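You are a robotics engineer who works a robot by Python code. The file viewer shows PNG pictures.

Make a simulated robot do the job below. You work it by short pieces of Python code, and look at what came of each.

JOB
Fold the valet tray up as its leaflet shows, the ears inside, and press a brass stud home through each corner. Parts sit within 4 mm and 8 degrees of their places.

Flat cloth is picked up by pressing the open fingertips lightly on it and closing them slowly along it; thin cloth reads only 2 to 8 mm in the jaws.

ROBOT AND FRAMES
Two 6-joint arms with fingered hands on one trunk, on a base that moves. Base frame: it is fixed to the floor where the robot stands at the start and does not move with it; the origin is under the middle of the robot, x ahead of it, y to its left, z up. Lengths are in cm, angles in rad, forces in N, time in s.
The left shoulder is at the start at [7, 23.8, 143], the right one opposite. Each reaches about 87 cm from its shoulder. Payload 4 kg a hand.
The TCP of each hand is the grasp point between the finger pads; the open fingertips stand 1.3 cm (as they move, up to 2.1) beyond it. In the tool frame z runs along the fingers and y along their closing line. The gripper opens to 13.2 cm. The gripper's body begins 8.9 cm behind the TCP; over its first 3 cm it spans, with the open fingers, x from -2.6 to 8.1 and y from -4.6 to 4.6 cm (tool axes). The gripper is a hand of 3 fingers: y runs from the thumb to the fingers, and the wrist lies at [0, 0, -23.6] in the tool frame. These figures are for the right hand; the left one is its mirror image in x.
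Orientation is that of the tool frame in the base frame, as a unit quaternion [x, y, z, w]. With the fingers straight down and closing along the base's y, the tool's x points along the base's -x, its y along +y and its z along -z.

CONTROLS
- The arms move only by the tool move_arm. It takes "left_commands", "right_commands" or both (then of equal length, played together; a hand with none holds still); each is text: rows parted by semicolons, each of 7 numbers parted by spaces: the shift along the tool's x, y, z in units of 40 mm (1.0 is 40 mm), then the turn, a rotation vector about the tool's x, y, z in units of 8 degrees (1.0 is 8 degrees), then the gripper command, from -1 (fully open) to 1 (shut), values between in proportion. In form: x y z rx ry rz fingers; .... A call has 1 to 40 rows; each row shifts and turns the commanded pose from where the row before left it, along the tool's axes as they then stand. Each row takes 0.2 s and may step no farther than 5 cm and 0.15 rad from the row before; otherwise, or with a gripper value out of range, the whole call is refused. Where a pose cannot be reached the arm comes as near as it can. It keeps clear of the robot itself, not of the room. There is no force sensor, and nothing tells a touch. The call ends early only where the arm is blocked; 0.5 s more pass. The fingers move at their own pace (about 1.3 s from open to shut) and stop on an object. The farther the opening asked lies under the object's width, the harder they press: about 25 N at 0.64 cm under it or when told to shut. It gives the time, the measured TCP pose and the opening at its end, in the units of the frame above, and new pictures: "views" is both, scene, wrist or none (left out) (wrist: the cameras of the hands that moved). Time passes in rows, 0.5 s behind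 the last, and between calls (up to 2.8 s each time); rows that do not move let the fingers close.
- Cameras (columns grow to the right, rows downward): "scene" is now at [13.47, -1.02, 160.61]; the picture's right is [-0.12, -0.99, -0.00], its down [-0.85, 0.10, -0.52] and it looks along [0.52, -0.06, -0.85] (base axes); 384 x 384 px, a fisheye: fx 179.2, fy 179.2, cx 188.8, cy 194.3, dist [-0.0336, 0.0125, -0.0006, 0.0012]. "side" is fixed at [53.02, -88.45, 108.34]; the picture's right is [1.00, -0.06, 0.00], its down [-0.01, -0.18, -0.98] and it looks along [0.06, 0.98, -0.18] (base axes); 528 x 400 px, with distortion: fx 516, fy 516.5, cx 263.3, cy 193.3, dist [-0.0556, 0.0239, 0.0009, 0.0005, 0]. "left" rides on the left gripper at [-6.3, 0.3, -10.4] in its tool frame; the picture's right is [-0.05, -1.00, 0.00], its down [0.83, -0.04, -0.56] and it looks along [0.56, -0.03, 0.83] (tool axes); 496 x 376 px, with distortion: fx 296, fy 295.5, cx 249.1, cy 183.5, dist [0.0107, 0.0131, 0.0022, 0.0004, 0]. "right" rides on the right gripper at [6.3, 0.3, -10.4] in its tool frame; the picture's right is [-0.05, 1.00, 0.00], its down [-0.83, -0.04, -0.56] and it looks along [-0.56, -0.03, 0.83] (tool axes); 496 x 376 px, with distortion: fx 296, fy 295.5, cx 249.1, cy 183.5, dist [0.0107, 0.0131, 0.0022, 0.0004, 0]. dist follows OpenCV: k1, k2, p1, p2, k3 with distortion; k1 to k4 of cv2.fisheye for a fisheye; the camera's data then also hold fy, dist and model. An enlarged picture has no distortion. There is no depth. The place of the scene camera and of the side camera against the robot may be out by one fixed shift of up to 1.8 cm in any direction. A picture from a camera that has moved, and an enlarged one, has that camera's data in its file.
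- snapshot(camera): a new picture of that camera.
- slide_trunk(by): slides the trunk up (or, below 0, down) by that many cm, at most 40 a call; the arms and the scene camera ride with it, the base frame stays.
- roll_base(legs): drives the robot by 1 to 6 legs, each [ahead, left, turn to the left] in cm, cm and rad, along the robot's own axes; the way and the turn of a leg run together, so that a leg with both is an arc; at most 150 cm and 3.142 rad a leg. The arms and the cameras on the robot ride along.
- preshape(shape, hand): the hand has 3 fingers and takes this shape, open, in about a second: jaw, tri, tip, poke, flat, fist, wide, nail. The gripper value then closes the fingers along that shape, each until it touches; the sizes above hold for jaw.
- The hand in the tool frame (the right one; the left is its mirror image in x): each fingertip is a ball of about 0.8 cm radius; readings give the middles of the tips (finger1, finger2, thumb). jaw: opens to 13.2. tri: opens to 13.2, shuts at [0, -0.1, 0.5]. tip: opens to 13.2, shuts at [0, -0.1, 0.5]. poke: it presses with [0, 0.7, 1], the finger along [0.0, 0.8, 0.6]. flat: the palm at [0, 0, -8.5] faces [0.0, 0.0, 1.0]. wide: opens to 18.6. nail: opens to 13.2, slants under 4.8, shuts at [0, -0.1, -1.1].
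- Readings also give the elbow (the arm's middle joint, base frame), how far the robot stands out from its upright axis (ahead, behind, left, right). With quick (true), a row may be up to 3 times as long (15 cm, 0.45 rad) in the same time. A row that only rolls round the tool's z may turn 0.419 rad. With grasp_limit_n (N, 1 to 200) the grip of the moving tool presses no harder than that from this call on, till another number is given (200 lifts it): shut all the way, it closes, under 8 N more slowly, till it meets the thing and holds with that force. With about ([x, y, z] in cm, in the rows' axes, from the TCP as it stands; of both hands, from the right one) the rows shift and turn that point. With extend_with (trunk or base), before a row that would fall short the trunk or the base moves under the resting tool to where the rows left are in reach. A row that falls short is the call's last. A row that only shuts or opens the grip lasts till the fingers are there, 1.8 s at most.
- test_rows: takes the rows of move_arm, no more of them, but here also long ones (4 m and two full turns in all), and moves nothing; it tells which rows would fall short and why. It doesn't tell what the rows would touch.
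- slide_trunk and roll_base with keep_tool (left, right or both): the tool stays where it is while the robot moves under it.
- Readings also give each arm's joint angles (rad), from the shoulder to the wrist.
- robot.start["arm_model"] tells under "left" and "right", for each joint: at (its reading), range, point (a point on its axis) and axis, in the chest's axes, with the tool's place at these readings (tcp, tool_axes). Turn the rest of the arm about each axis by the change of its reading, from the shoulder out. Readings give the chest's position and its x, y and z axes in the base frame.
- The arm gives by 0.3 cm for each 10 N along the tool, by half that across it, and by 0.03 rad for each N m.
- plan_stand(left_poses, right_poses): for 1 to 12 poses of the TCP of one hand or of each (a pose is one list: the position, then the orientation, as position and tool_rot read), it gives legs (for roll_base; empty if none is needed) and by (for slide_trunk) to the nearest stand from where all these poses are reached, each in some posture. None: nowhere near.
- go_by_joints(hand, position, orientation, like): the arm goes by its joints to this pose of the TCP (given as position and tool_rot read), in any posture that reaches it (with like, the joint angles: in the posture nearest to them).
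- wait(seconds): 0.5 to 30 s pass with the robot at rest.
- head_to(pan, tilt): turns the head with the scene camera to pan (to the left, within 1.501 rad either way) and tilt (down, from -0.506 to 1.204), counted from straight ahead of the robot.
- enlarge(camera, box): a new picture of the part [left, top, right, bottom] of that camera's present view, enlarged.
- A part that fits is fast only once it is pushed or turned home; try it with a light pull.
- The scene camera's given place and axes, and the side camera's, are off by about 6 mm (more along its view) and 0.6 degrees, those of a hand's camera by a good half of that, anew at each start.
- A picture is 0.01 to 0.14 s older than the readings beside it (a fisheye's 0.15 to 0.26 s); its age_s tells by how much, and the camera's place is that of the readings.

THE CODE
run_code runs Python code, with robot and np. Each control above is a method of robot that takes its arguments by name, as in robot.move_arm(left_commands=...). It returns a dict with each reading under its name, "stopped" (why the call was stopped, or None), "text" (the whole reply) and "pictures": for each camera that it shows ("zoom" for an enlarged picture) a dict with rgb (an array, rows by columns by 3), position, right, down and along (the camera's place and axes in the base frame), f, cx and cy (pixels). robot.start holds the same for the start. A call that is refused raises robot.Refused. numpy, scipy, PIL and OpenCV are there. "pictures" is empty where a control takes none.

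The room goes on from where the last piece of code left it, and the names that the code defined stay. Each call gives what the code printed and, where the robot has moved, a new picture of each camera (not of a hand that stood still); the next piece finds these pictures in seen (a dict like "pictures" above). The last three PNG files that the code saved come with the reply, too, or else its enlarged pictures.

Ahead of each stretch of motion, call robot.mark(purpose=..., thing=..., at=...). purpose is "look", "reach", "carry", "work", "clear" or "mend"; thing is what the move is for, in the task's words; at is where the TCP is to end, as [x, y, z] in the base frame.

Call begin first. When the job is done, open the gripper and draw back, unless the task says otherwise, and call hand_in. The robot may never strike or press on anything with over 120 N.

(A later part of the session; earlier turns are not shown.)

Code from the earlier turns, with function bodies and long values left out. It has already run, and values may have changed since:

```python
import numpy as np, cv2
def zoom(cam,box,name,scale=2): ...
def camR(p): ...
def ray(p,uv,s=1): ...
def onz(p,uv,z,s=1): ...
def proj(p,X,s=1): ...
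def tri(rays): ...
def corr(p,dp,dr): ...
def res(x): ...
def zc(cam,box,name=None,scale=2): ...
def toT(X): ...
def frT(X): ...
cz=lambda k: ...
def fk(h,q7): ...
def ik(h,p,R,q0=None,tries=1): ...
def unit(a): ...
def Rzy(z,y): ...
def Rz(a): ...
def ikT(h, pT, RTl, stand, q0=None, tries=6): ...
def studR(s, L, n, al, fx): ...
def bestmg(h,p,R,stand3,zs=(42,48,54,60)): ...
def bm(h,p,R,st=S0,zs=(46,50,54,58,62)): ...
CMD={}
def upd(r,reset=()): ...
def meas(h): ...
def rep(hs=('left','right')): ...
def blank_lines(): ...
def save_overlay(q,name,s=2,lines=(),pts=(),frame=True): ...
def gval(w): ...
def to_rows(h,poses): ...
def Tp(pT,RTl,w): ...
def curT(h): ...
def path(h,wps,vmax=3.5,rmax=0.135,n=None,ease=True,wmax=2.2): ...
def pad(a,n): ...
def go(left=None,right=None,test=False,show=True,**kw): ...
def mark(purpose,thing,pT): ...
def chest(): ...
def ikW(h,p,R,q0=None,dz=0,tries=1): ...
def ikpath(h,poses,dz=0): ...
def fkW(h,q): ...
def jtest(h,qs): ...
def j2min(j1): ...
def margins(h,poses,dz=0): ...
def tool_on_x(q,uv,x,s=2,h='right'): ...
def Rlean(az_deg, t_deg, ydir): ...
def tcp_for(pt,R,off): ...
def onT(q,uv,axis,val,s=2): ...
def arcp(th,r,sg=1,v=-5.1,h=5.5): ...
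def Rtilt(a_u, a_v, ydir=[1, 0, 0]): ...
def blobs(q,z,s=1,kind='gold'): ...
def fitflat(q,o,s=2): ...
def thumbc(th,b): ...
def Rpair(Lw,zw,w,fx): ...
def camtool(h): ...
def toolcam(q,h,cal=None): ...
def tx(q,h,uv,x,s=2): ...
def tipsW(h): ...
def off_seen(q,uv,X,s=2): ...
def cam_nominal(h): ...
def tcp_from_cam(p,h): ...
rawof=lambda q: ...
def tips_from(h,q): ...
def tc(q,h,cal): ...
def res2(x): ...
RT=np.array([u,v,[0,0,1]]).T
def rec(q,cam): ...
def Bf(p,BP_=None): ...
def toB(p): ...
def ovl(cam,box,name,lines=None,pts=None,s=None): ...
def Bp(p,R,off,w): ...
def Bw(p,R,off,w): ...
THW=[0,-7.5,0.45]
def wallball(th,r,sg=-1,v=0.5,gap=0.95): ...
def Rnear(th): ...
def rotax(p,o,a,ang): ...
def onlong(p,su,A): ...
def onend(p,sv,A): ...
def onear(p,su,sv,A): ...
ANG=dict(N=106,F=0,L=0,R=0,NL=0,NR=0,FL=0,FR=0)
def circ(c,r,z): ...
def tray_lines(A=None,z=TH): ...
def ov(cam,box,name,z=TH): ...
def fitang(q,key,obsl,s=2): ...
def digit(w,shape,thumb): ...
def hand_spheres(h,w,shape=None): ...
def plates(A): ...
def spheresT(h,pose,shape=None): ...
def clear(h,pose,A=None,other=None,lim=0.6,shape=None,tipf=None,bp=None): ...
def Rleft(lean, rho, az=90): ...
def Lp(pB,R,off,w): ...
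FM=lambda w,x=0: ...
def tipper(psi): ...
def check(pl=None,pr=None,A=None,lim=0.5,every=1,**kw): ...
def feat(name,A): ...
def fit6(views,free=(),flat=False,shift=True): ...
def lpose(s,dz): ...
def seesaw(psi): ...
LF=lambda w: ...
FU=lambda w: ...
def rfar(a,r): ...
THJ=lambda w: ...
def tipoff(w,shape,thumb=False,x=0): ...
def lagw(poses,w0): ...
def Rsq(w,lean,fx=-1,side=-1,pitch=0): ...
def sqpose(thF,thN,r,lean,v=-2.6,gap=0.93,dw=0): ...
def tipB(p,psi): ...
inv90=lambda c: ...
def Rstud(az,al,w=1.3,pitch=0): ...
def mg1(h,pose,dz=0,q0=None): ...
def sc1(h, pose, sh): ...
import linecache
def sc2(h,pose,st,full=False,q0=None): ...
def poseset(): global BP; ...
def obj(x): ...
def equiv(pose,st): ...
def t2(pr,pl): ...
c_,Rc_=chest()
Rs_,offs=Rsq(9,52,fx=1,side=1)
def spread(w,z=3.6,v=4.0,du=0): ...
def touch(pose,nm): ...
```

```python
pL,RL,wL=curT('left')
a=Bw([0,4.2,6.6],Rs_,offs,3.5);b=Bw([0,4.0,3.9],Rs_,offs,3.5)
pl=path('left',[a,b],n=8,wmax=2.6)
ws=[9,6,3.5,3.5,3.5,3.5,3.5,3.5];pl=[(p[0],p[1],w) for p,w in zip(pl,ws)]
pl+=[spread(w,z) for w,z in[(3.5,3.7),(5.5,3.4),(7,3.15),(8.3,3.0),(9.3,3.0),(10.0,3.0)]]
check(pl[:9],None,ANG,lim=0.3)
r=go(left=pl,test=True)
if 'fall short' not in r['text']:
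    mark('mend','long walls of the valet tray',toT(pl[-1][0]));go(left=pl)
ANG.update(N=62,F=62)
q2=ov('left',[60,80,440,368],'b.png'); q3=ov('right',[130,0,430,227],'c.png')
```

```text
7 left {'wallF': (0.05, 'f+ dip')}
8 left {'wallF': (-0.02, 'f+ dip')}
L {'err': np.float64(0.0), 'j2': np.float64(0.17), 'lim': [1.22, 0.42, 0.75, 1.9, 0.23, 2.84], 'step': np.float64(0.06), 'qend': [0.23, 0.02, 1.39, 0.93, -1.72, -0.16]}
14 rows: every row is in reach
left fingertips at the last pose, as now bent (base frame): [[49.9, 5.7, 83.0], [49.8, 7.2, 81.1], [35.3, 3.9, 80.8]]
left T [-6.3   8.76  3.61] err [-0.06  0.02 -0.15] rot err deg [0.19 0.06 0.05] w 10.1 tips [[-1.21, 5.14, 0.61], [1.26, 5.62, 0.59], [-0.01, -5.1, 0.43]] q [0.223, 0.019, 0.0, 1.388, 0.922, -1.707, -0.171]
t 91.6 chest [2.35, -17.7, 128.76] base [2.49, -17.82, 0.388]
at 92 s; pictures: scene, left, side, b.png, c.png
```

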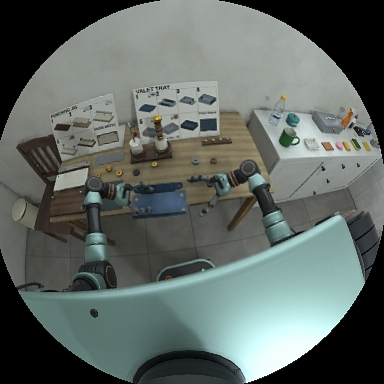

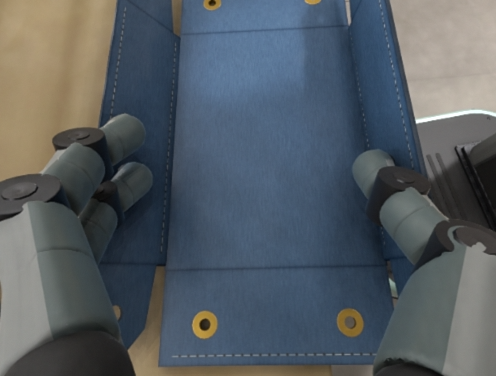

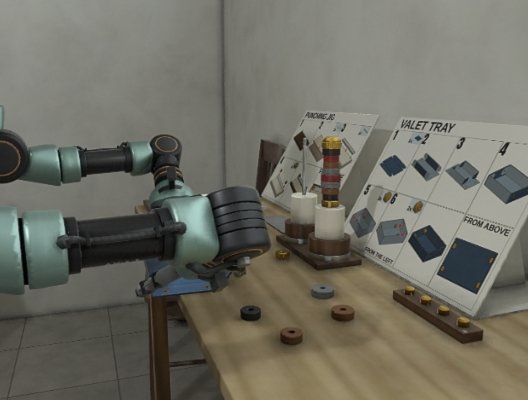

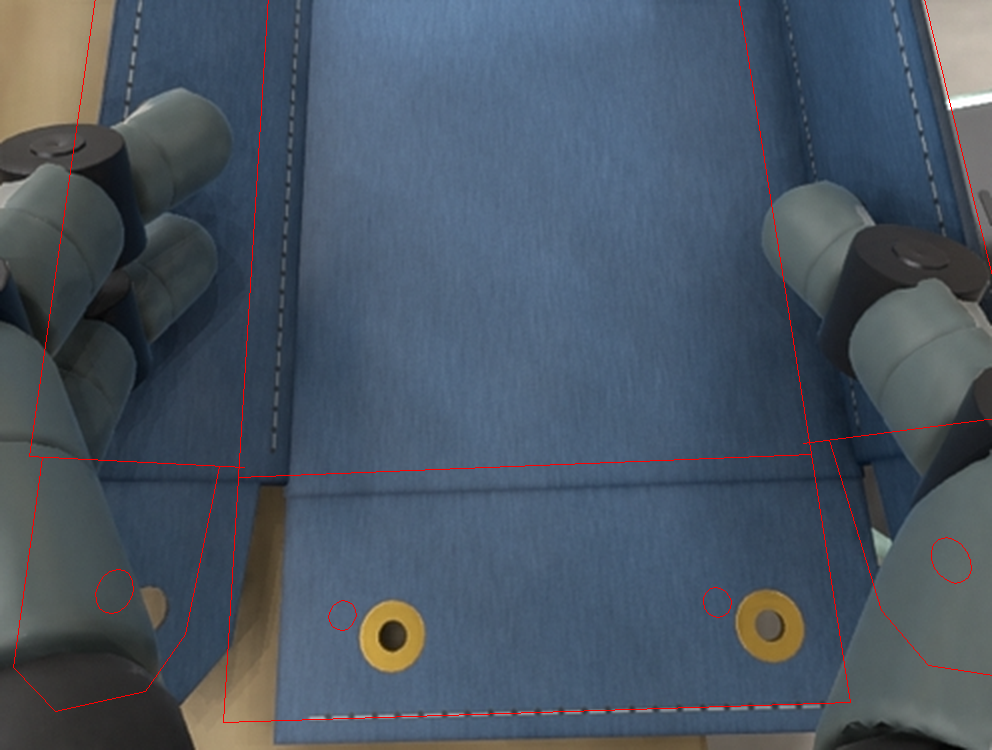

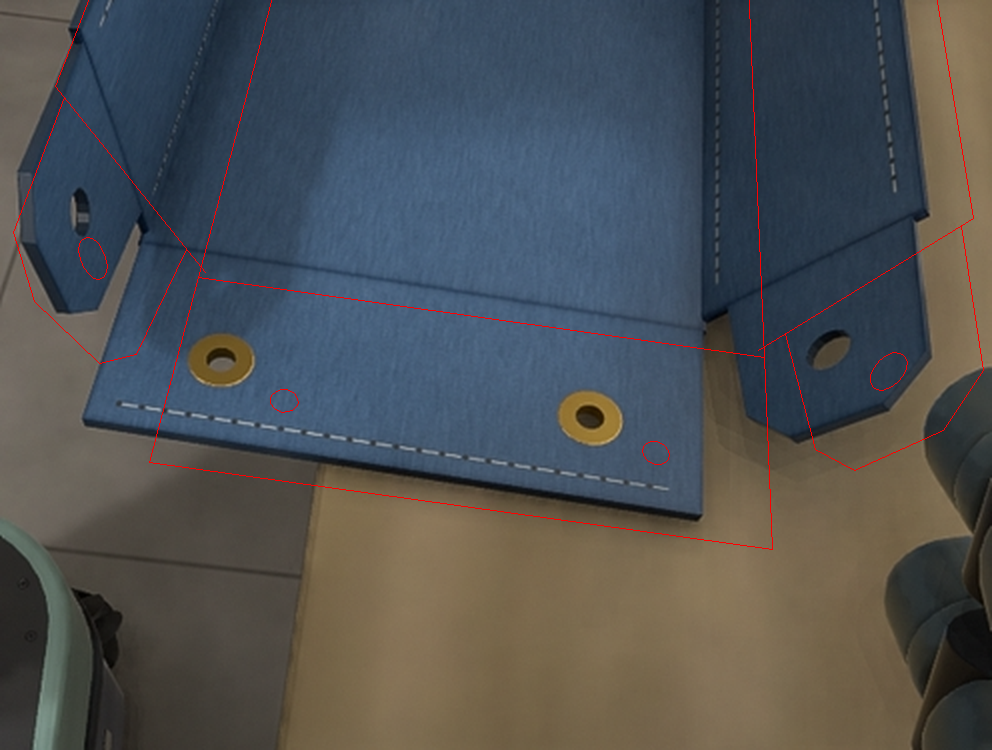

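```python
A,R,t,x=fit6([(q2,2,dict(gFL=(392,636),gNL=(770,626),eFL=(274,742),bFL=(288,496)),.2),
 (q3,2,dict(gNR=(221,360),gFR=(590,418),eNR=(84,418),eFR=(703,513),lNR=(84,32),lFR=(918,208),hNR=(80,211),hFR=(829,349)),.15)],('N','F'),flat=True)
BP=np.array(x[:3]);ANG.update(N=A['N'],F=A['F'])
q2=ov('left',[30,0,496,353],'b.png'); q3=ov('right',[110,0,410,227],'c.png')
print(toB(toT(tipsW('left'))))
```

```text
t [-7.49  5.33  0.  ] yaw -4.03 tilts  {'N': 84.8, 'F': 52.5} shifts [ 0.04 -0.1  -0.1  -0.02  0.05  0.06] max px 2.9
[[ 5.95  2.01  4.62]
 [ 6.68  3.52  2.75]
 [-4.12  3.44  2.91]]
at 93 s; pictures: b.png, c.png
```

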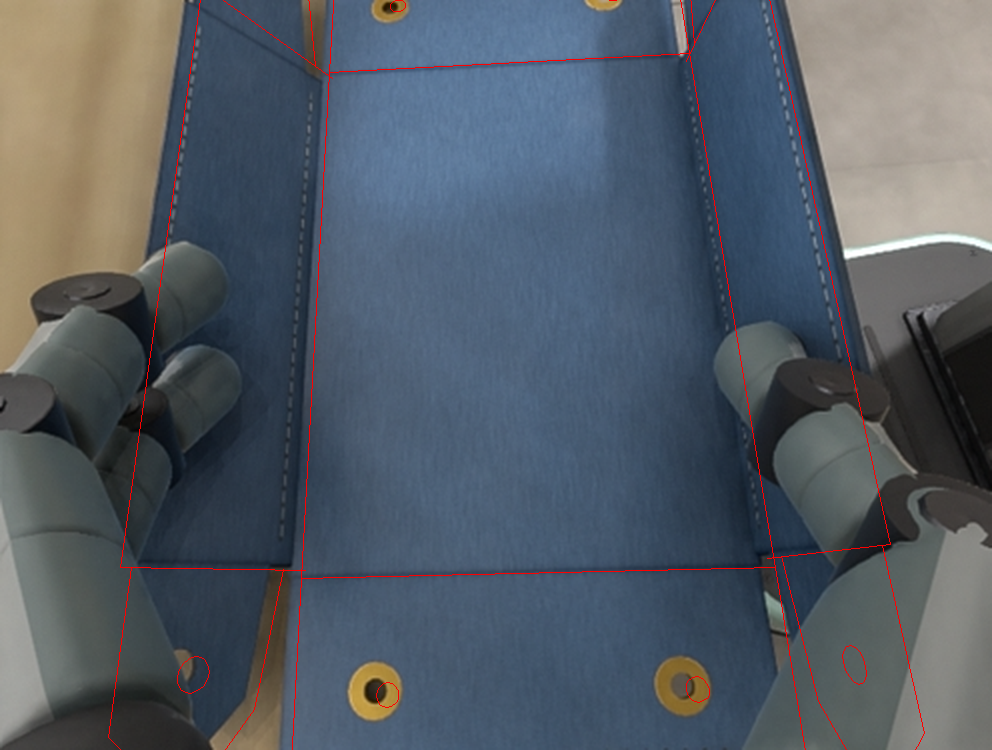

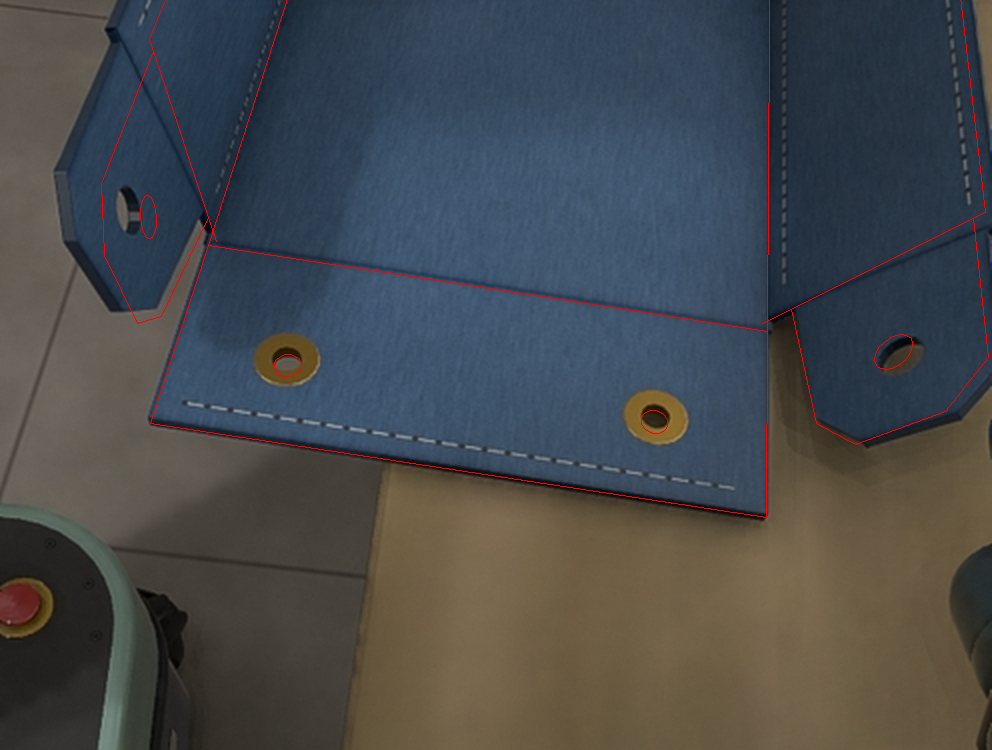

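```python
ANG.update(N=77,F=48)
def holdR(pB,lean,pitch=4):
    R,_=Rsq(13.2,lean,fx=-1,side=-1,pitch=np.radians(pitch));return Bw(pB,R,THW,13.2)
for lean in(48,52,56):
    h=holdR([-0.2,-3.5,1.06],lean);p=Tp(*h)
    print(lean,margins('right',[p])['j2'],[{k:v[0] for k,v in clear('right',p,dict(ANG,F=f,N=90),CMD['left'],0.8).items() if k!='base'} for f in(48,90,124)])
```

```text
48 0.027 [{'table': (0.18, 'th nail')}, {'table': (0.18, 'th nail')}, {'table': (0.18, 'th nail')}]
52 0.058 [{'table': (0.2, 'th nail')}, {'table': (0.2, 'th nail')}, {'table': (0.2, 'th nail')}]
56 0.084 [{'table': (0.2, 'th tip')}, {'table': (0.2, 'th tip')}, {'table': (0.2, 'th tip')}]
at 93 s; pictures: none, as the robot has not moved
```

```python
h0=holdR([-0.2,-3.5,1.06],52);hp,RhR,_=h0
pr=path('right',[(hp+[-1.2,-9.0,2.2],RhR,13.2),(hp+[0,-5.0,1.6],RhR,13.2),(hp+[0,-0.3,0.7],RhR,13.2)],n=9)
pr+=[Tp(hp+[0,0,z],RhR,13.2) for z in(0.2,-0.3,-0.7)]
check(None,pr[:10],ANG,lim=0.5)
pL,RL,wL=curT('left');n0=len(pr)
pl=[CMD['left']]*n0
for s in(.2,.5,.8,1):
    pr.append(Tp(hp+[1.15*s,0,-0.7],RhR,13.2));pl.append(Tp(pL+[-0.65*s,0,0],RL,10-3*s))
pl=lagw(pl+[pl[-1]],10.0)
r=go(left=pl,right=pr,test=True)
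if 'fall short' not in r['text']:
    mark('mend','valet tray',toT(pr[-1][0]));go(left=pl,right=pr)
```

```text
9 right {'table': (0.4, 'th nail'), 'base': (0.19, 'th nail')}
R {'err': np.float64(0.0), 'j2': np.float64(0.057), 'lim': [1.16, 0.31, 0.94, 1.63, 0.5, 2.92], 'step': np.float64(0.07), 'qend': [0.19, -0.09, 1.38, 0.81, -1.39, -0.03]}
17 rows: every row is in reach
left fingertips at the last pose, as now bent (base frame): [[47.7, 5.2, 82.8], [47.7, 6.7, 81.0], [36.1, 3.9, 80.9]]
right fingertips at the last pose, as now bent (base frame): [[58.1, 3.5, 81.3], [58.8, 2.2, 79.4], [44.3, -1.3, 78.5]]
left T [-6.96  8.66  3.82] err [-0.07 -0.09  0.06] rot err deg [ 0.24 -0.02  0.09] w 6.9 tips [[-1.23, 4.19, 0.56], [1.29, 4.22, 0.47], [0.03, -4.41, 0.35]] q [0.204, 0.021, 0.0, 1.412, 0.923, -1.71, -0.166]
right T [0.59 1.31 2.13] err [-0.01 -0.04  0.5 ] rot err deg [0.61 1.65 0.  ] w 13.15 tips [[1.22, 7.31, 0.48], [-1.18, 7.39, 0.52], [0.03, -7.58, 0.43]] q [0.237, -0.082, 0.0, 1.307, 0.829, -1.389, -0.024]
t 97.0 chest [2.22, -17.71, 128.7] base [2.49, -17.83, 0.388]
at 97 s; pictures: scene, right, left, side
```

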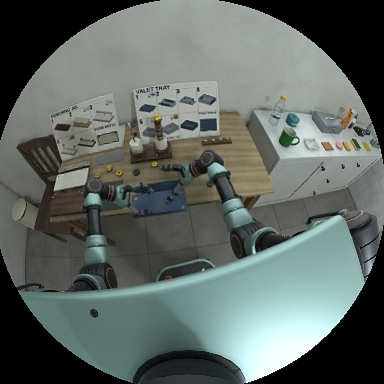

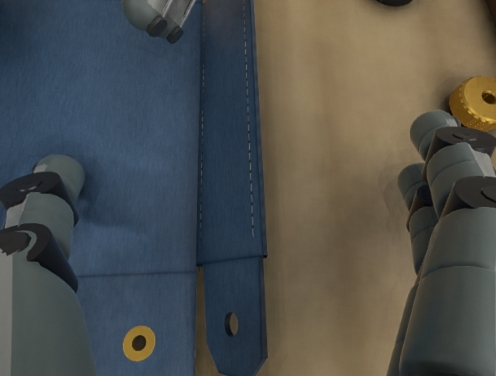

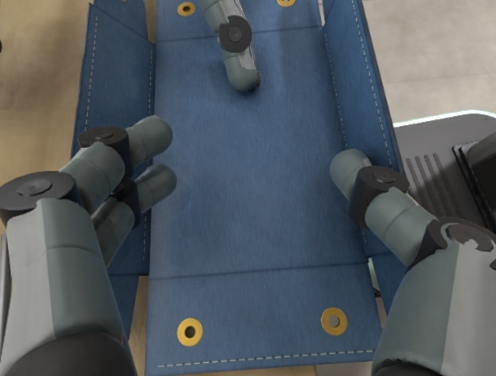

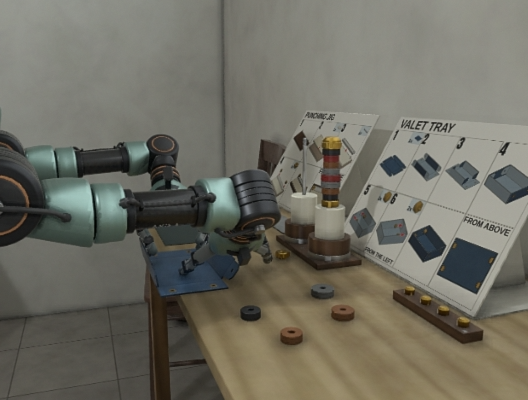

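```python
BP=BP+[1.1,0,0];ANG.update(N=72,F=84)
q2=ov('left',[30,0,496,353],'b.png'); q3=ov('right',[0,0,400,303],'c.png');q1=ov('side',[130,225,250,316],'a.png')
```

```text
at 97 s; pictures: b.png, c.png, a.png
```

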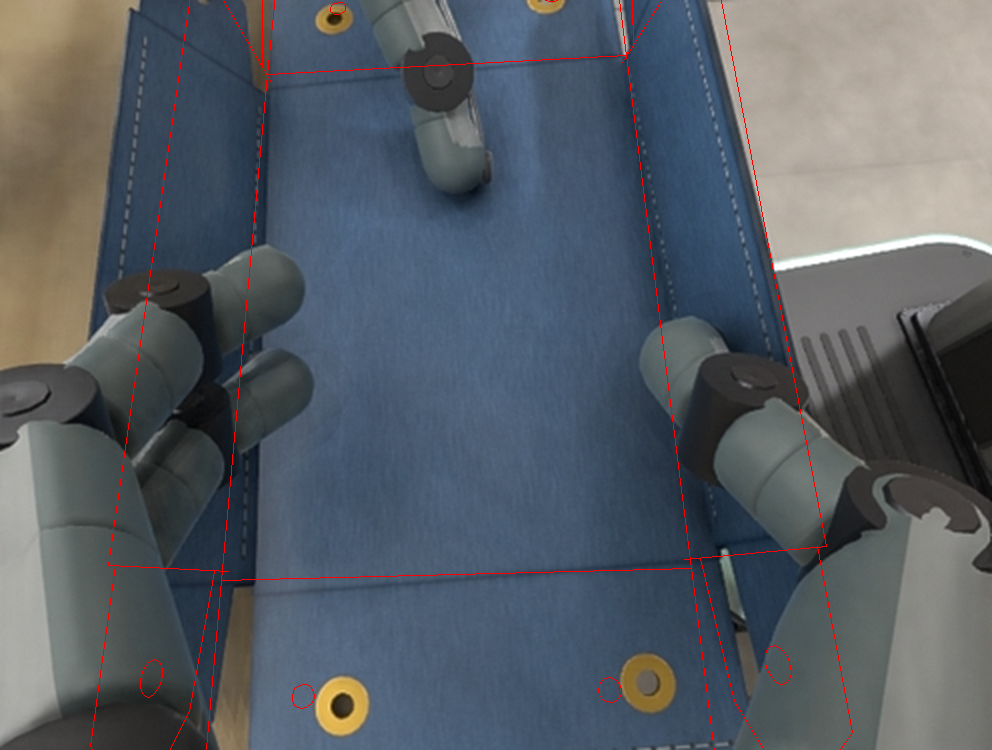

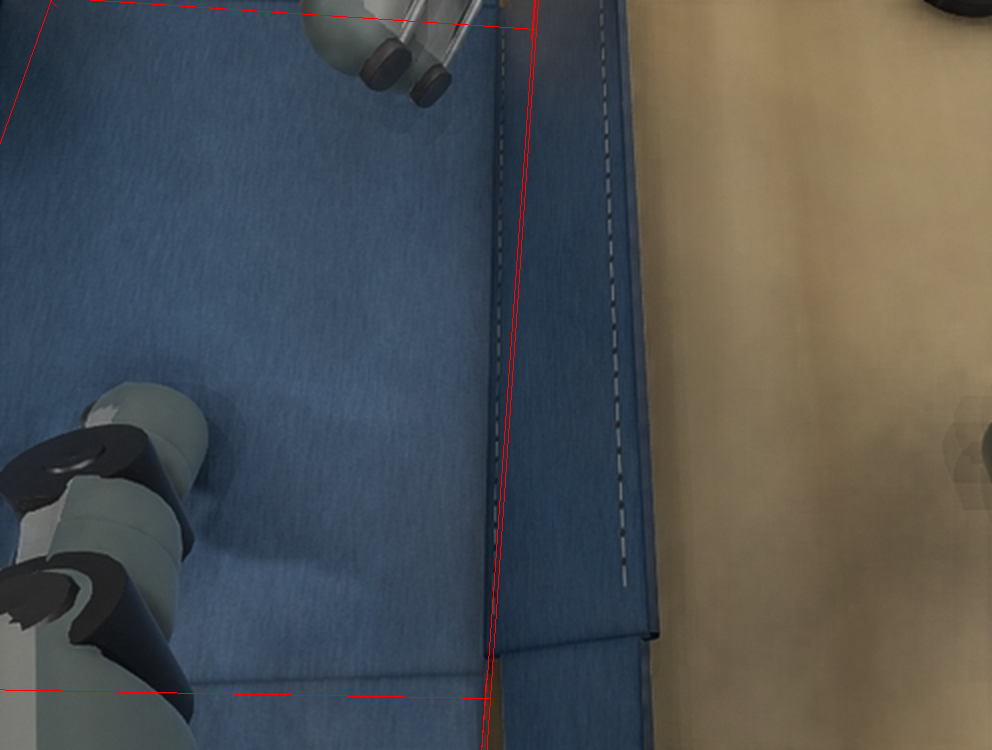

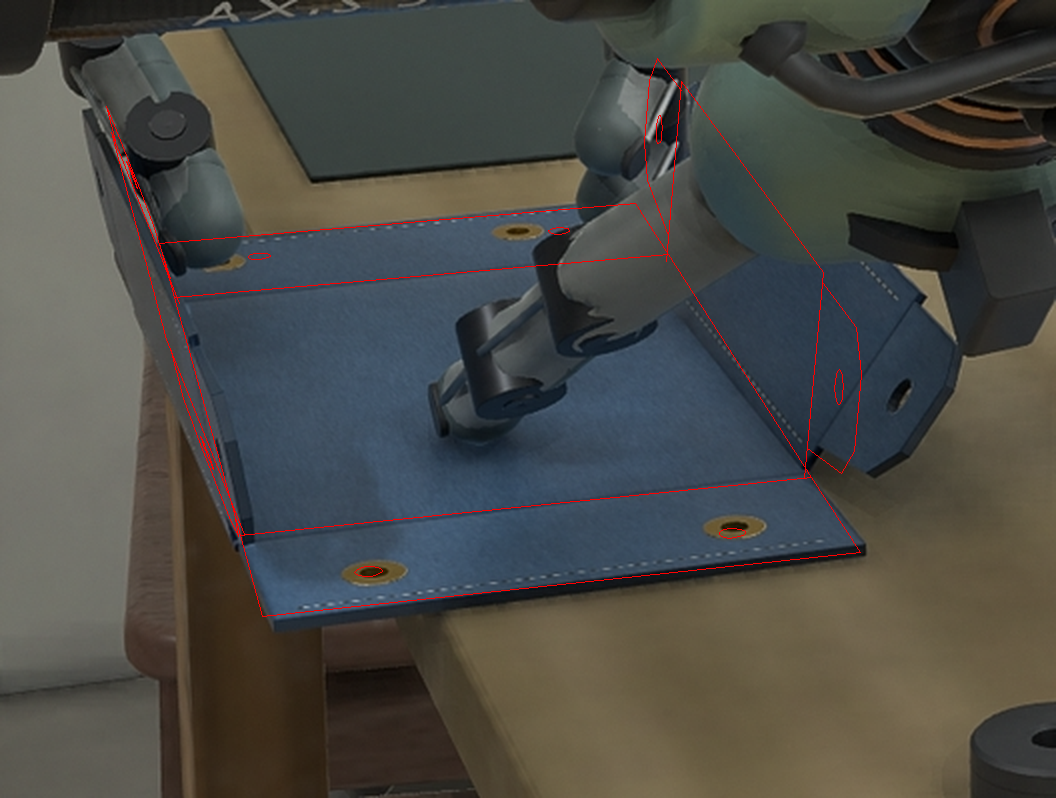

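```python
A,R,t,x=fit6([(q1,2,dict(gNR=(374,572),gFR=(735,526),eFR=(865,543),eNR=(273,620),gFL=(518,231),hFR=(899,394),lFR=(914,293),lNR=(199,333)),.05),
 (q2,2,dict(gFL=(342,706),gNL=(648,683),gFR=(334,18),bFL=(254,597)),.2),
 (q3,2,dict(lFR=(648,633),bFR=(489,673)),.2)],('N','F'),flat=True)
BP=np.array(x[:3]);ANG.update(N=A['N'],F=A['F'])
q2=ov('left',[30,0,496,353],'b.png');q1=ov('side',[130,225,250,316],'a.png')
print(toB(toT(tipsW('left'))),toB(toT(tipsW('right'))))
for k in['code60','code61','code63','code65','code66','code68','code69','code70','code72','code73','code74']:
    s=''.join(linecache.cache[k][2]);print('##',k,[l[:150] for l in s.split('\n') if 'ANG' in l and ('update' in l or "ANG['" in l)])
```

```text
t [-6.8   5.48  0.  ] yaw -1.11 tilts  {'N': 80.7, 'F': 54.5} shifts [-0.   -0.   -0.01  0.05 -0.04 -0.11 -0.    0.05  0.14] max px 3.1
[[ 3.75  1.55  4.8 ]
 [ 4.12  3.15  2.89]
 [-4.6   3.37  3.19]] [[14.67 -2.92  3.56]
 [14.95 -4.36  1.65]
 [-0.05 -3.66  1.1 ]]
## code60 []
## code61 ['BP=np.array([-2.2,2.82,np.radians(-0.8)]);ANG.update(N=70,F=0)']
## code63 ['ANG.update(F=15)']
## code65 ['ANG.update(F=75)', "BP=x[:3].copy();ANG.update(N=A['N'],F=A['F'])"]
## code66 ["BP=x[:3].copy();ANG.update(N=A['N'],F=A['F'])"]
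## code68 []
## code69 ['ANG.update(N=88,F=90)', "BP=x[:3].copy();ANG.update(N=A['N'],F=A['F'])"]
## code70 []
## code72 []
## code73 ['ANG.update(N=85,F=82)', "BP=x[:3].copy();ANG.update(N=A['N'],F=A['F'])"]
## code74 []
at 97 s; pictures: b.png, a.png
```

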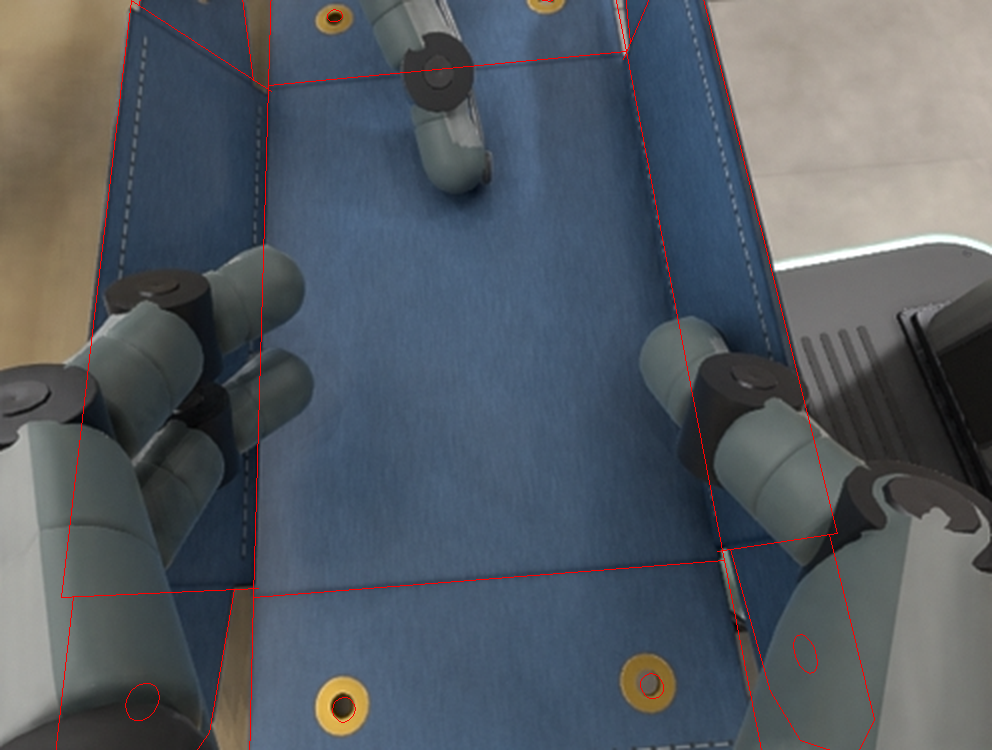

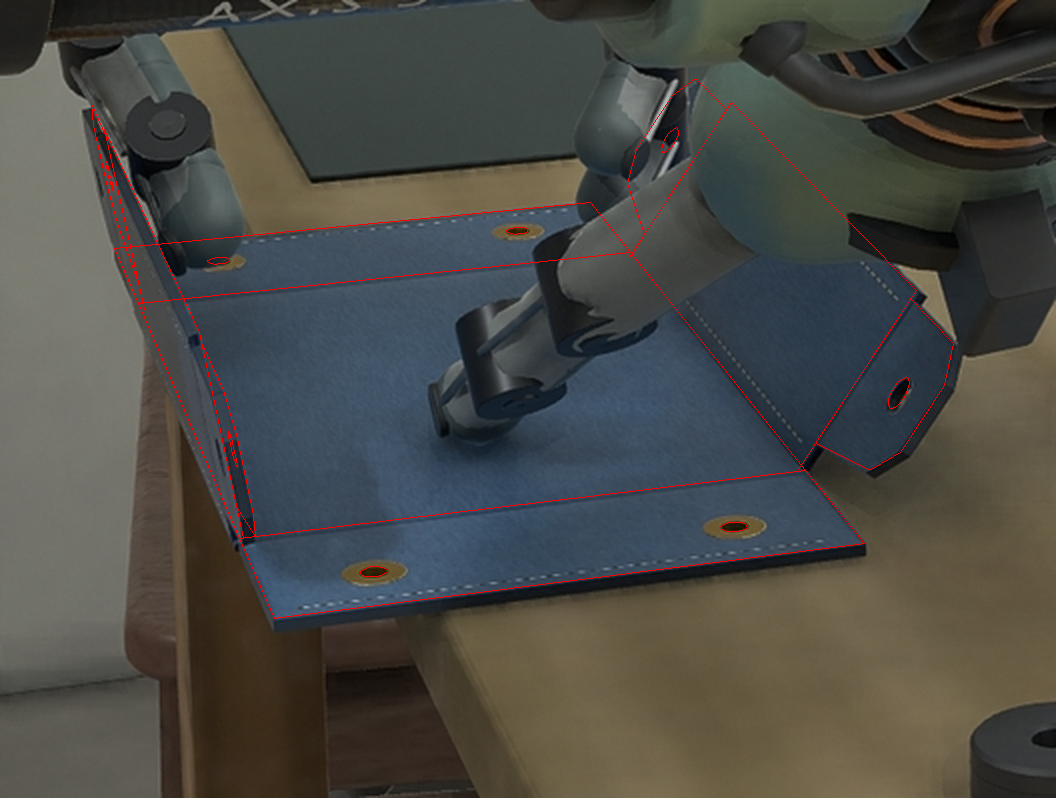

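```python
def lfin(u,z,pitch,v=3.0,w=13.2,lean=52):
    R,_=Rsq(13.2,lean,fx=1,side=1,pitch=np.radians(pitch));return Bp([u,v,z],R,LF(w),w)
def cangle(pose,nm,h='left',lo=40,hi=140):
    # least fold angle at which the wall is free of a hand that pushes from outside
    lab=None
    for t_ in np.arange(hi,lo,-0.5):
        c=clear(h,pose,dict(ANG,N=t_,F=t_),None,0.0)
        if 'wall'+nm in c: return t_+0.5,c['wall'+nm][0][1]
    return None
for u,z,p in[(9.6,2.6,-12),(9.0,2.7,-12),(8.3,3.0,-10),(7.6,3.2,-6),(7.0,3.2,-2),(6.6,3.2,0),(6.3,3.2,0),(6.0,3.2,0)]:
    ps=lfin(u,z,p);print(u,z,p,cangle(ps,'F',hi=110),{k:v[0] for k,v in clear('left',ps,dict(ANG,N=81,F=112),CMD['right'],0.8).items()},[{k:v[0][0] for k,v in clear('left',ps,dict(ANG,N=n_,F=112),None,0.8).items() if 'N' in k} for n_ in(95,)])
```

```text
9.6 2.6 -12 None {} [{'wallN': 0.57}]
9.0 2.7 -12 (np.float64(56.5), 'f+ dip') {'wallN': (0.75, 'th tip')} [{'wallN': 0.69}]
8.3 3.0 -10 (np.float64(68.5), 'f+ dip') {'wallN': (0.51, 'th tip')} [{}]
7.6 3.2 -6 (np.float64(79.5), 'f+ dip') {'wallN': (0.25, 'th tip')} [{}]
7.0 3.2 -2 (np.float64(89.0), 'f+ mid') {'wallN': (0.18, 'th dip')} [{}]
6.6 3.2 0 (np.float64(95.0), 'f+ mid') {'wallN': (0.5, 'th dip')} [{}]
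6.3 3.2 0 (np.float64(99.0), 'f+ dip') {'wallN': (0.8, 'th dip')} [{}]
6.0 3.2 0 (np.float64(103.5), 'f+ dip') {'wallF': (0.61, 'f+ dip')} [{}]
at 97 s; pictures: none, as the robot has not moved
```

```python
pL,RL,wL=curT('left')
tT=lambda ps:(toT(ps[0]),RT.T@ps[1],ps[2])
a=tT(lfin(9.7,5.0,-6));b=tT(lfin(9.75,2.7,-13))
pl=path('left',[(pL+[0.9,0,1.2],RL,7),(pL+[1.6,0,2.5],RL,9),a,b],n=9)
ws=[7,7,9,11.5,13.2,13.2,13.2,13.2,13.2];pl=[(p[0],p[1],w) for p,w in zip(pl,ws)]
n1=len(pl)
pl+=[lfin(u,z,p) for u,z,p in[(9.3,2.7,-13),(8.7,2.9,-13),(8.1,3.1,-12.5),(7.5,3.25,-11.5),(7.05,3.3,-10),(6.8,3.3,-9)]]
check(lagw(pl[:n1],7),None,ANG,lim=0.35)
for p in pl[n1:]: print(cangle(p,'F',hi=110),{k:v[0] for k,v in clear('left',p,dict(ANG,N=81,F=112),CMD['right'],0.6).items()})
r=go(left=pl,test=True)
if 'fall short' not in r['text']:
    mark('mend','far long wall of the valet tray',toT(pl[-1][0]));go(left=pl)
```

```text
L {'err': np.float64(0.0), 'j2': np.float64(0.161), 'lim': [1.38, 0.41, 1.11, 1.93, 0.22, 2.84], 'step': np.float64(0.08), 'qend': [0.4, 0.0, 1.16, 0.92, -1.79, 0.03]}
(np.float64(47.0), 'f+ dist') {}
(np.float64(61.0), 'f+ dip') {}
(np.float64(70.5), 'f+ dip') {}
(np.float64(79.5), 'f+ dip') {}
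(np.float64(86.0), 'f+ dip') {}
(np.float64(90.0), 'f+ dip') {}
15 rows: every row is in reach
left fingertips at the last pose, as now bent (base frame): [[46.1, 4.8, 83.4], [45.6, 6.2, 81.5], [37.5, 3.6, 83.3]]
left T [-7.38  8.68  5.22] err [-0.2   0.19  0.  ] rot err deg [-0.09 -0.15 -0.09] w 13.14 tips [[-1.15, 7.42, 0.44], [1.21, 7.52, 0.45], [-0.01, -7.44, 0.34]] q [0.244, 0.016, 0.0, 1.395, 0.939, -1.791, 0.031]
t 100.5 chest [2.23, -17.71, 128.7] base [2.49, -17.82, 0.388]
at 100 s; pictures: scene, left, side
```

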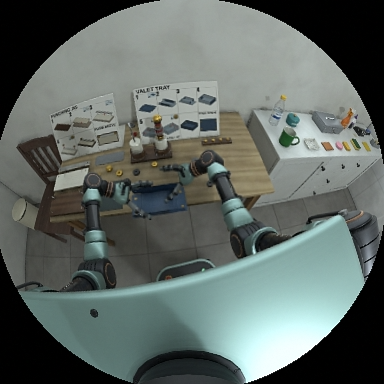

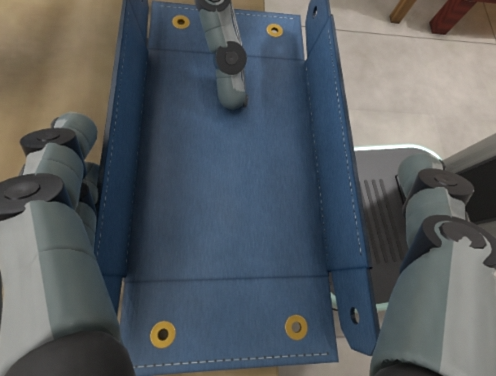

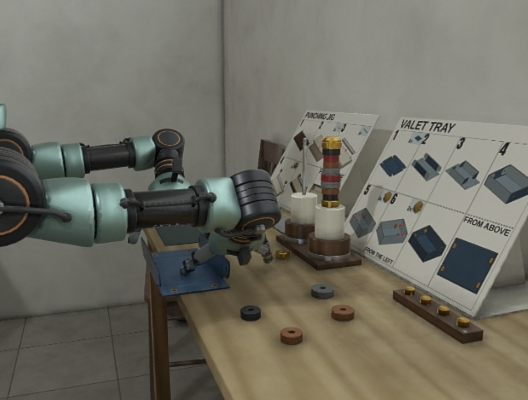

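```python
ANG.update(N=90,F=90)
q2=ov('left',[30,0,496,353],'b.png');q1=ov('side',[130,225,250,316],'a.png'); q3=ov('right',[0,0,400,303],'c.png')
```

```text
at 100 s; pictures: b.png, a.png, c.png
```

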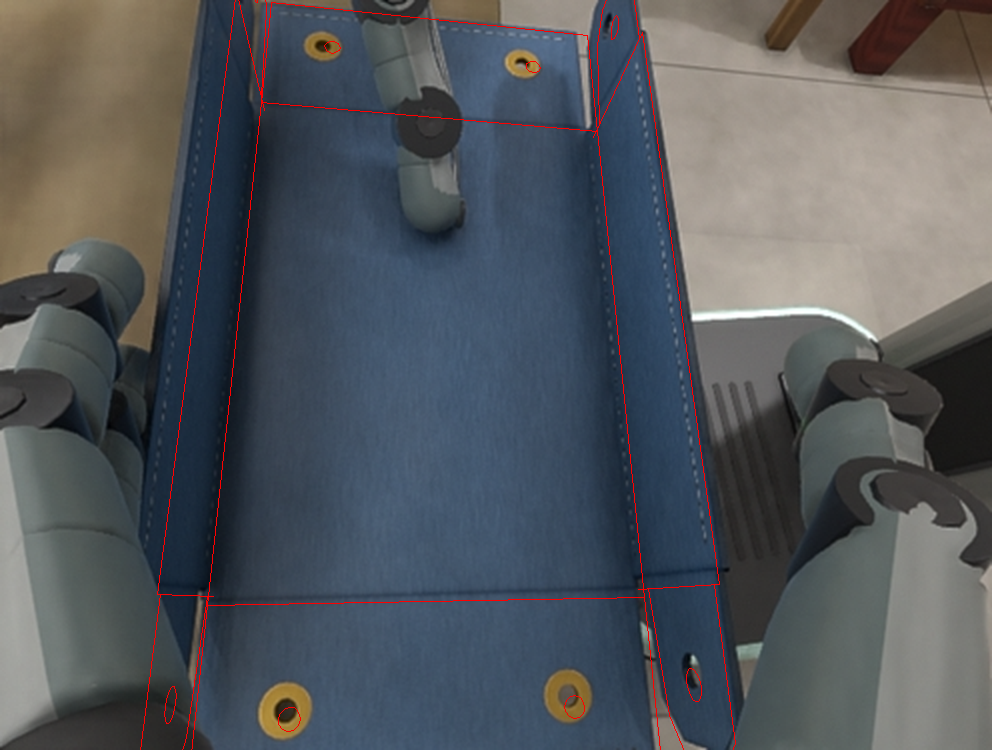

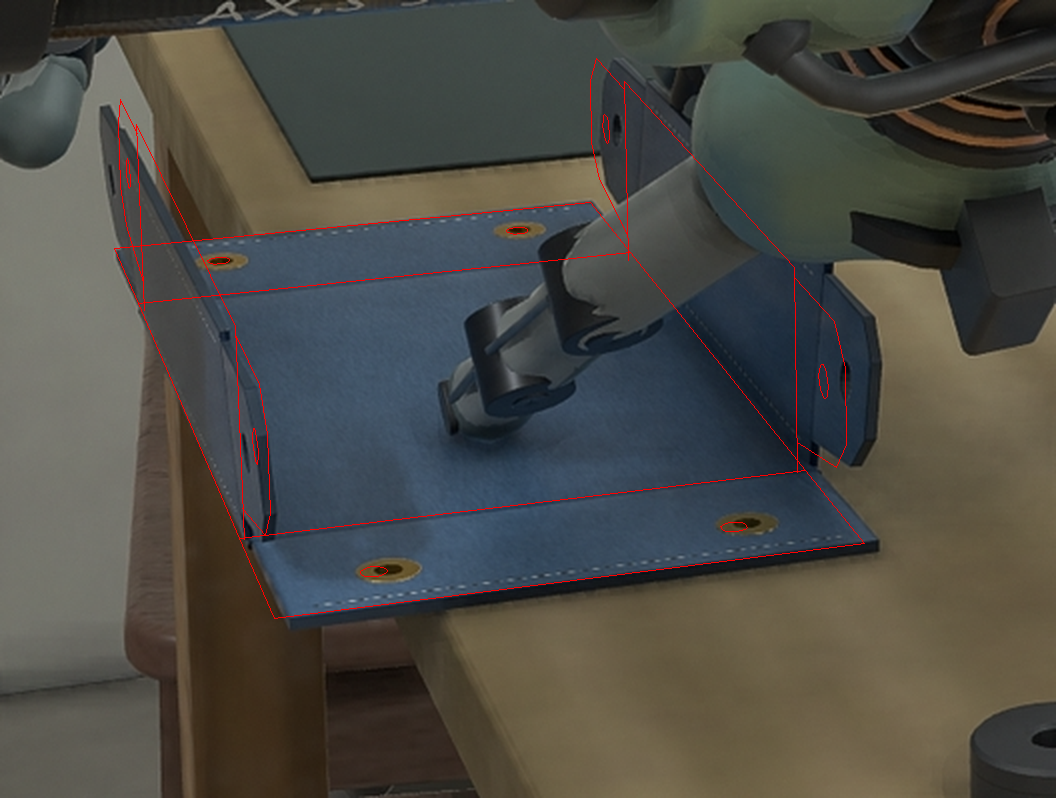

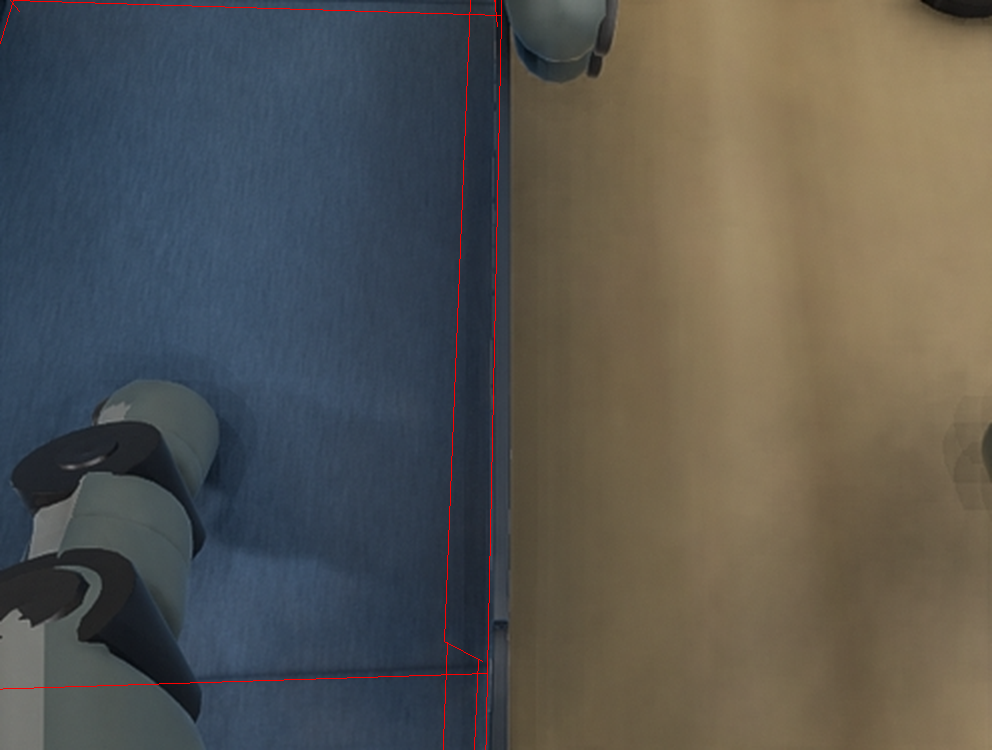

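```python
A,R,t,x=fit6([(q1,2,dict(gNR=(388,570),gFR=(746,523),eFR=(878,540),eNR=(287,618),gFL=(519,230),gNL=(222,261),hFR=(845,381),hFL=(616,130),lNR=(230,331),hNRo=(245,451),hNLo=(111,179)),.05),
 (q2,2,dict(gFL=(285,711),gNL=(568,696),gFR=(322,46),gNR=(522,64),hNL=(691,670),hNR=(608,23),lNL=(720,568)),.2),
 (q3,2,dict(lFR=(494,620)),.2)],('N','F'),flat=True)
BP=np.array(x[:3]);ANG.update(N=A['N'],F=A['F'])
print(toB(toT(tipsW('left'))))
```

```text
t [-6.65  5.47  0.  ] yaw -0.52 tilts  {'N': 85.3, 'F': 85.5} shifts [-0.01  0.   -0.01  0.1  -0.22 -0.14  0.03  0.17  0.02] max px 2.7
[[ 6.61  1.7   5.2 ]
 [ 6.63  3.12  3.31]
 [-8.19  3.38  5.69]]
at 100 s; pictures: none, as the robot has not moved
```

```python
print(cangle(CMD['left'],'F',hi=110))
pL,RL,wL=curT('left')
def lthumb(u,z,pitch,v=3.0,lean=52):
    R,_=Rsq(13.2,lean,fx=1,side=1,pitch=np.radians(pitch));return Bp([u,v,z],R,THW,13.2)
for d in(0.7,0.85,1.0): print(d,cangle(Tp(pL+[-d,0,0],RL,13.2),'F',hi=115))
for u in(-7.2,-6.8,-6.5,-6.2):
    ps=lthumb(u,3.3,4);print(u,cangle(ps,'N',hi=115),{k:v[0] for k,v in clear('left',ps,dict(ANG,N=116,F=80),CMD['right'],1.0).items()})
```

```text
(np.float64(91.0), 'f+ dip')
0.7 (np.float64(100.5), 'f+ dip')
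0.85 (np.float64(102.5), 'f+ dip')
1.0 (np.float64(104.5), 'f+ dip')
-7.2 (np.float64(89.0), 'th dip') {'wallF': (0.48, 'f+ dist')}
-6.8 (np.float64(94.5), 'th dip') {'wallF': (0.77, 'f+ dip')}
-6.5 (np.float64(98.5), 'th dip') {}
-6.2 (np.float64(102.5), 'th dip') {'wallN': (0.96, 'th dip')}
at 100 s; pictures: none, as the robot has not moved
```

```python
pl=[Tp(pL+[-d,0,0],RL,13.2) for d in(0.45,0.8,0.88,0.88)]
mark('mend','far long wall of the valet tray',toT(pl[-1][0]));go(left=pl,show=False)
qa=zc('side',[130,225,250,316],'c.png')
pl=path('left',[tT(lthumb(-7.7,4.2,-2)),tT(lthumb(-7.2,3.4,3)),tT(lthumb(-6.15,3.3,4))],n=6)
r=go(left=pl,test=True)
if 'fall short' not in r['text']:
    mark('mend','near long wall of the valet tray',toT(pl[-1][0]));go(left=pl)
```

```text
6 rows: every row is in reach
left fingertips at the last pose, as now bent (base frame): [[50.8, 6.1, 84.2], [50.7, 7.6, 82.3], [36.4, 3.4, 81.3]]
left T [-5.46  8.46  4.58] err [-0.09  0.01  0.01] rot err deg [-0.25  0.1  -0.1 ] w 13.14 tips [[-1.15, 7.42, 0.44], [1.23, 7.35, 0.53], [0.02, -7.56, 0.35]] q [0.194, 0.017, 0.0, 1.447, 0.935, -1.649, -0.141]
t 103.2 chest [2.24, -17.69, 128.7] base [2.49, -17.82, 0.388]
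at 103 s; pictures: scene, left, side, c.png
```

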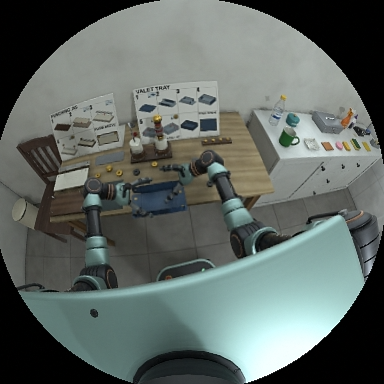

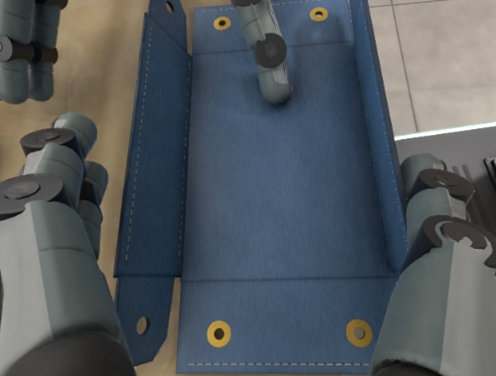

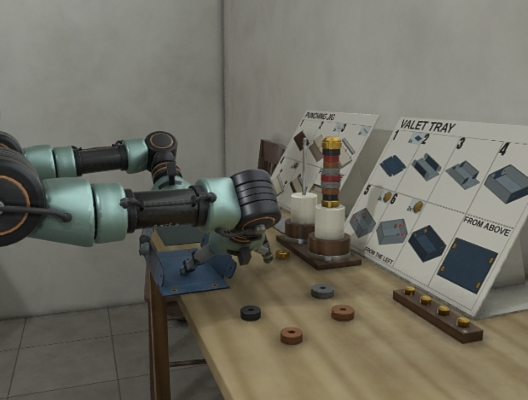

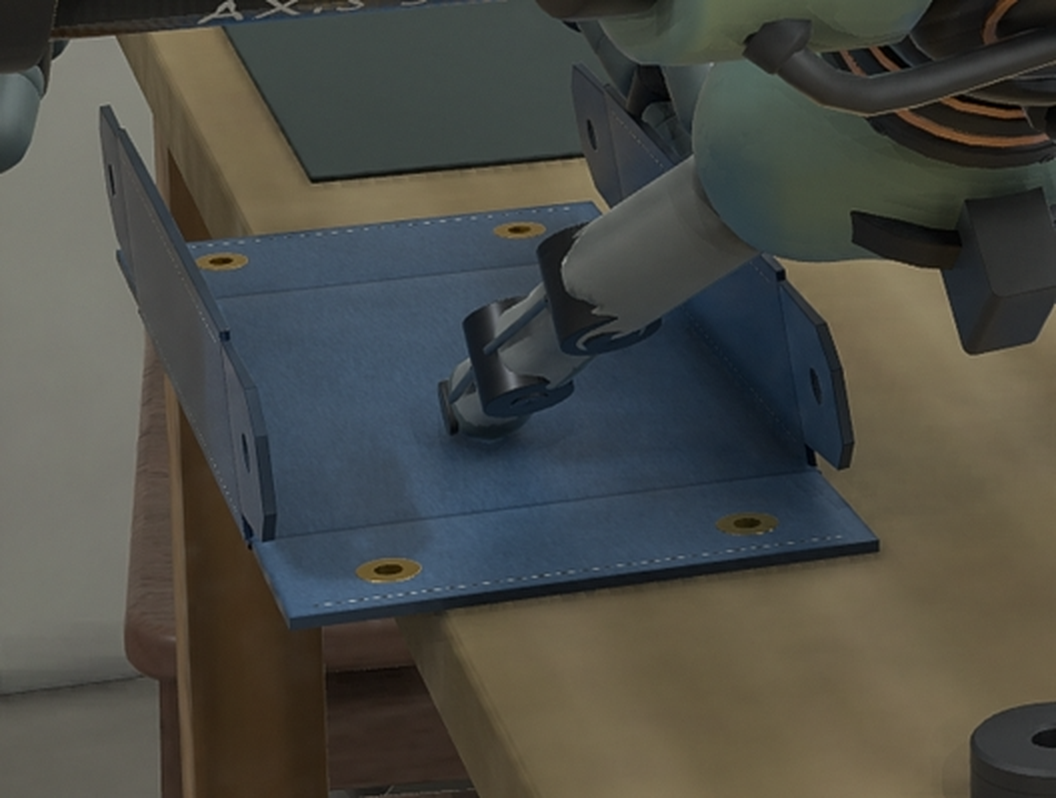

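```python
ANG.update(N=96,F=90)
q2=ov('left',[30,0,496,353],'b.png');q1=ov('side',[130,225,250,316],'a.png')
```

```text
at 103 s; pictures: b.png, a.png
```

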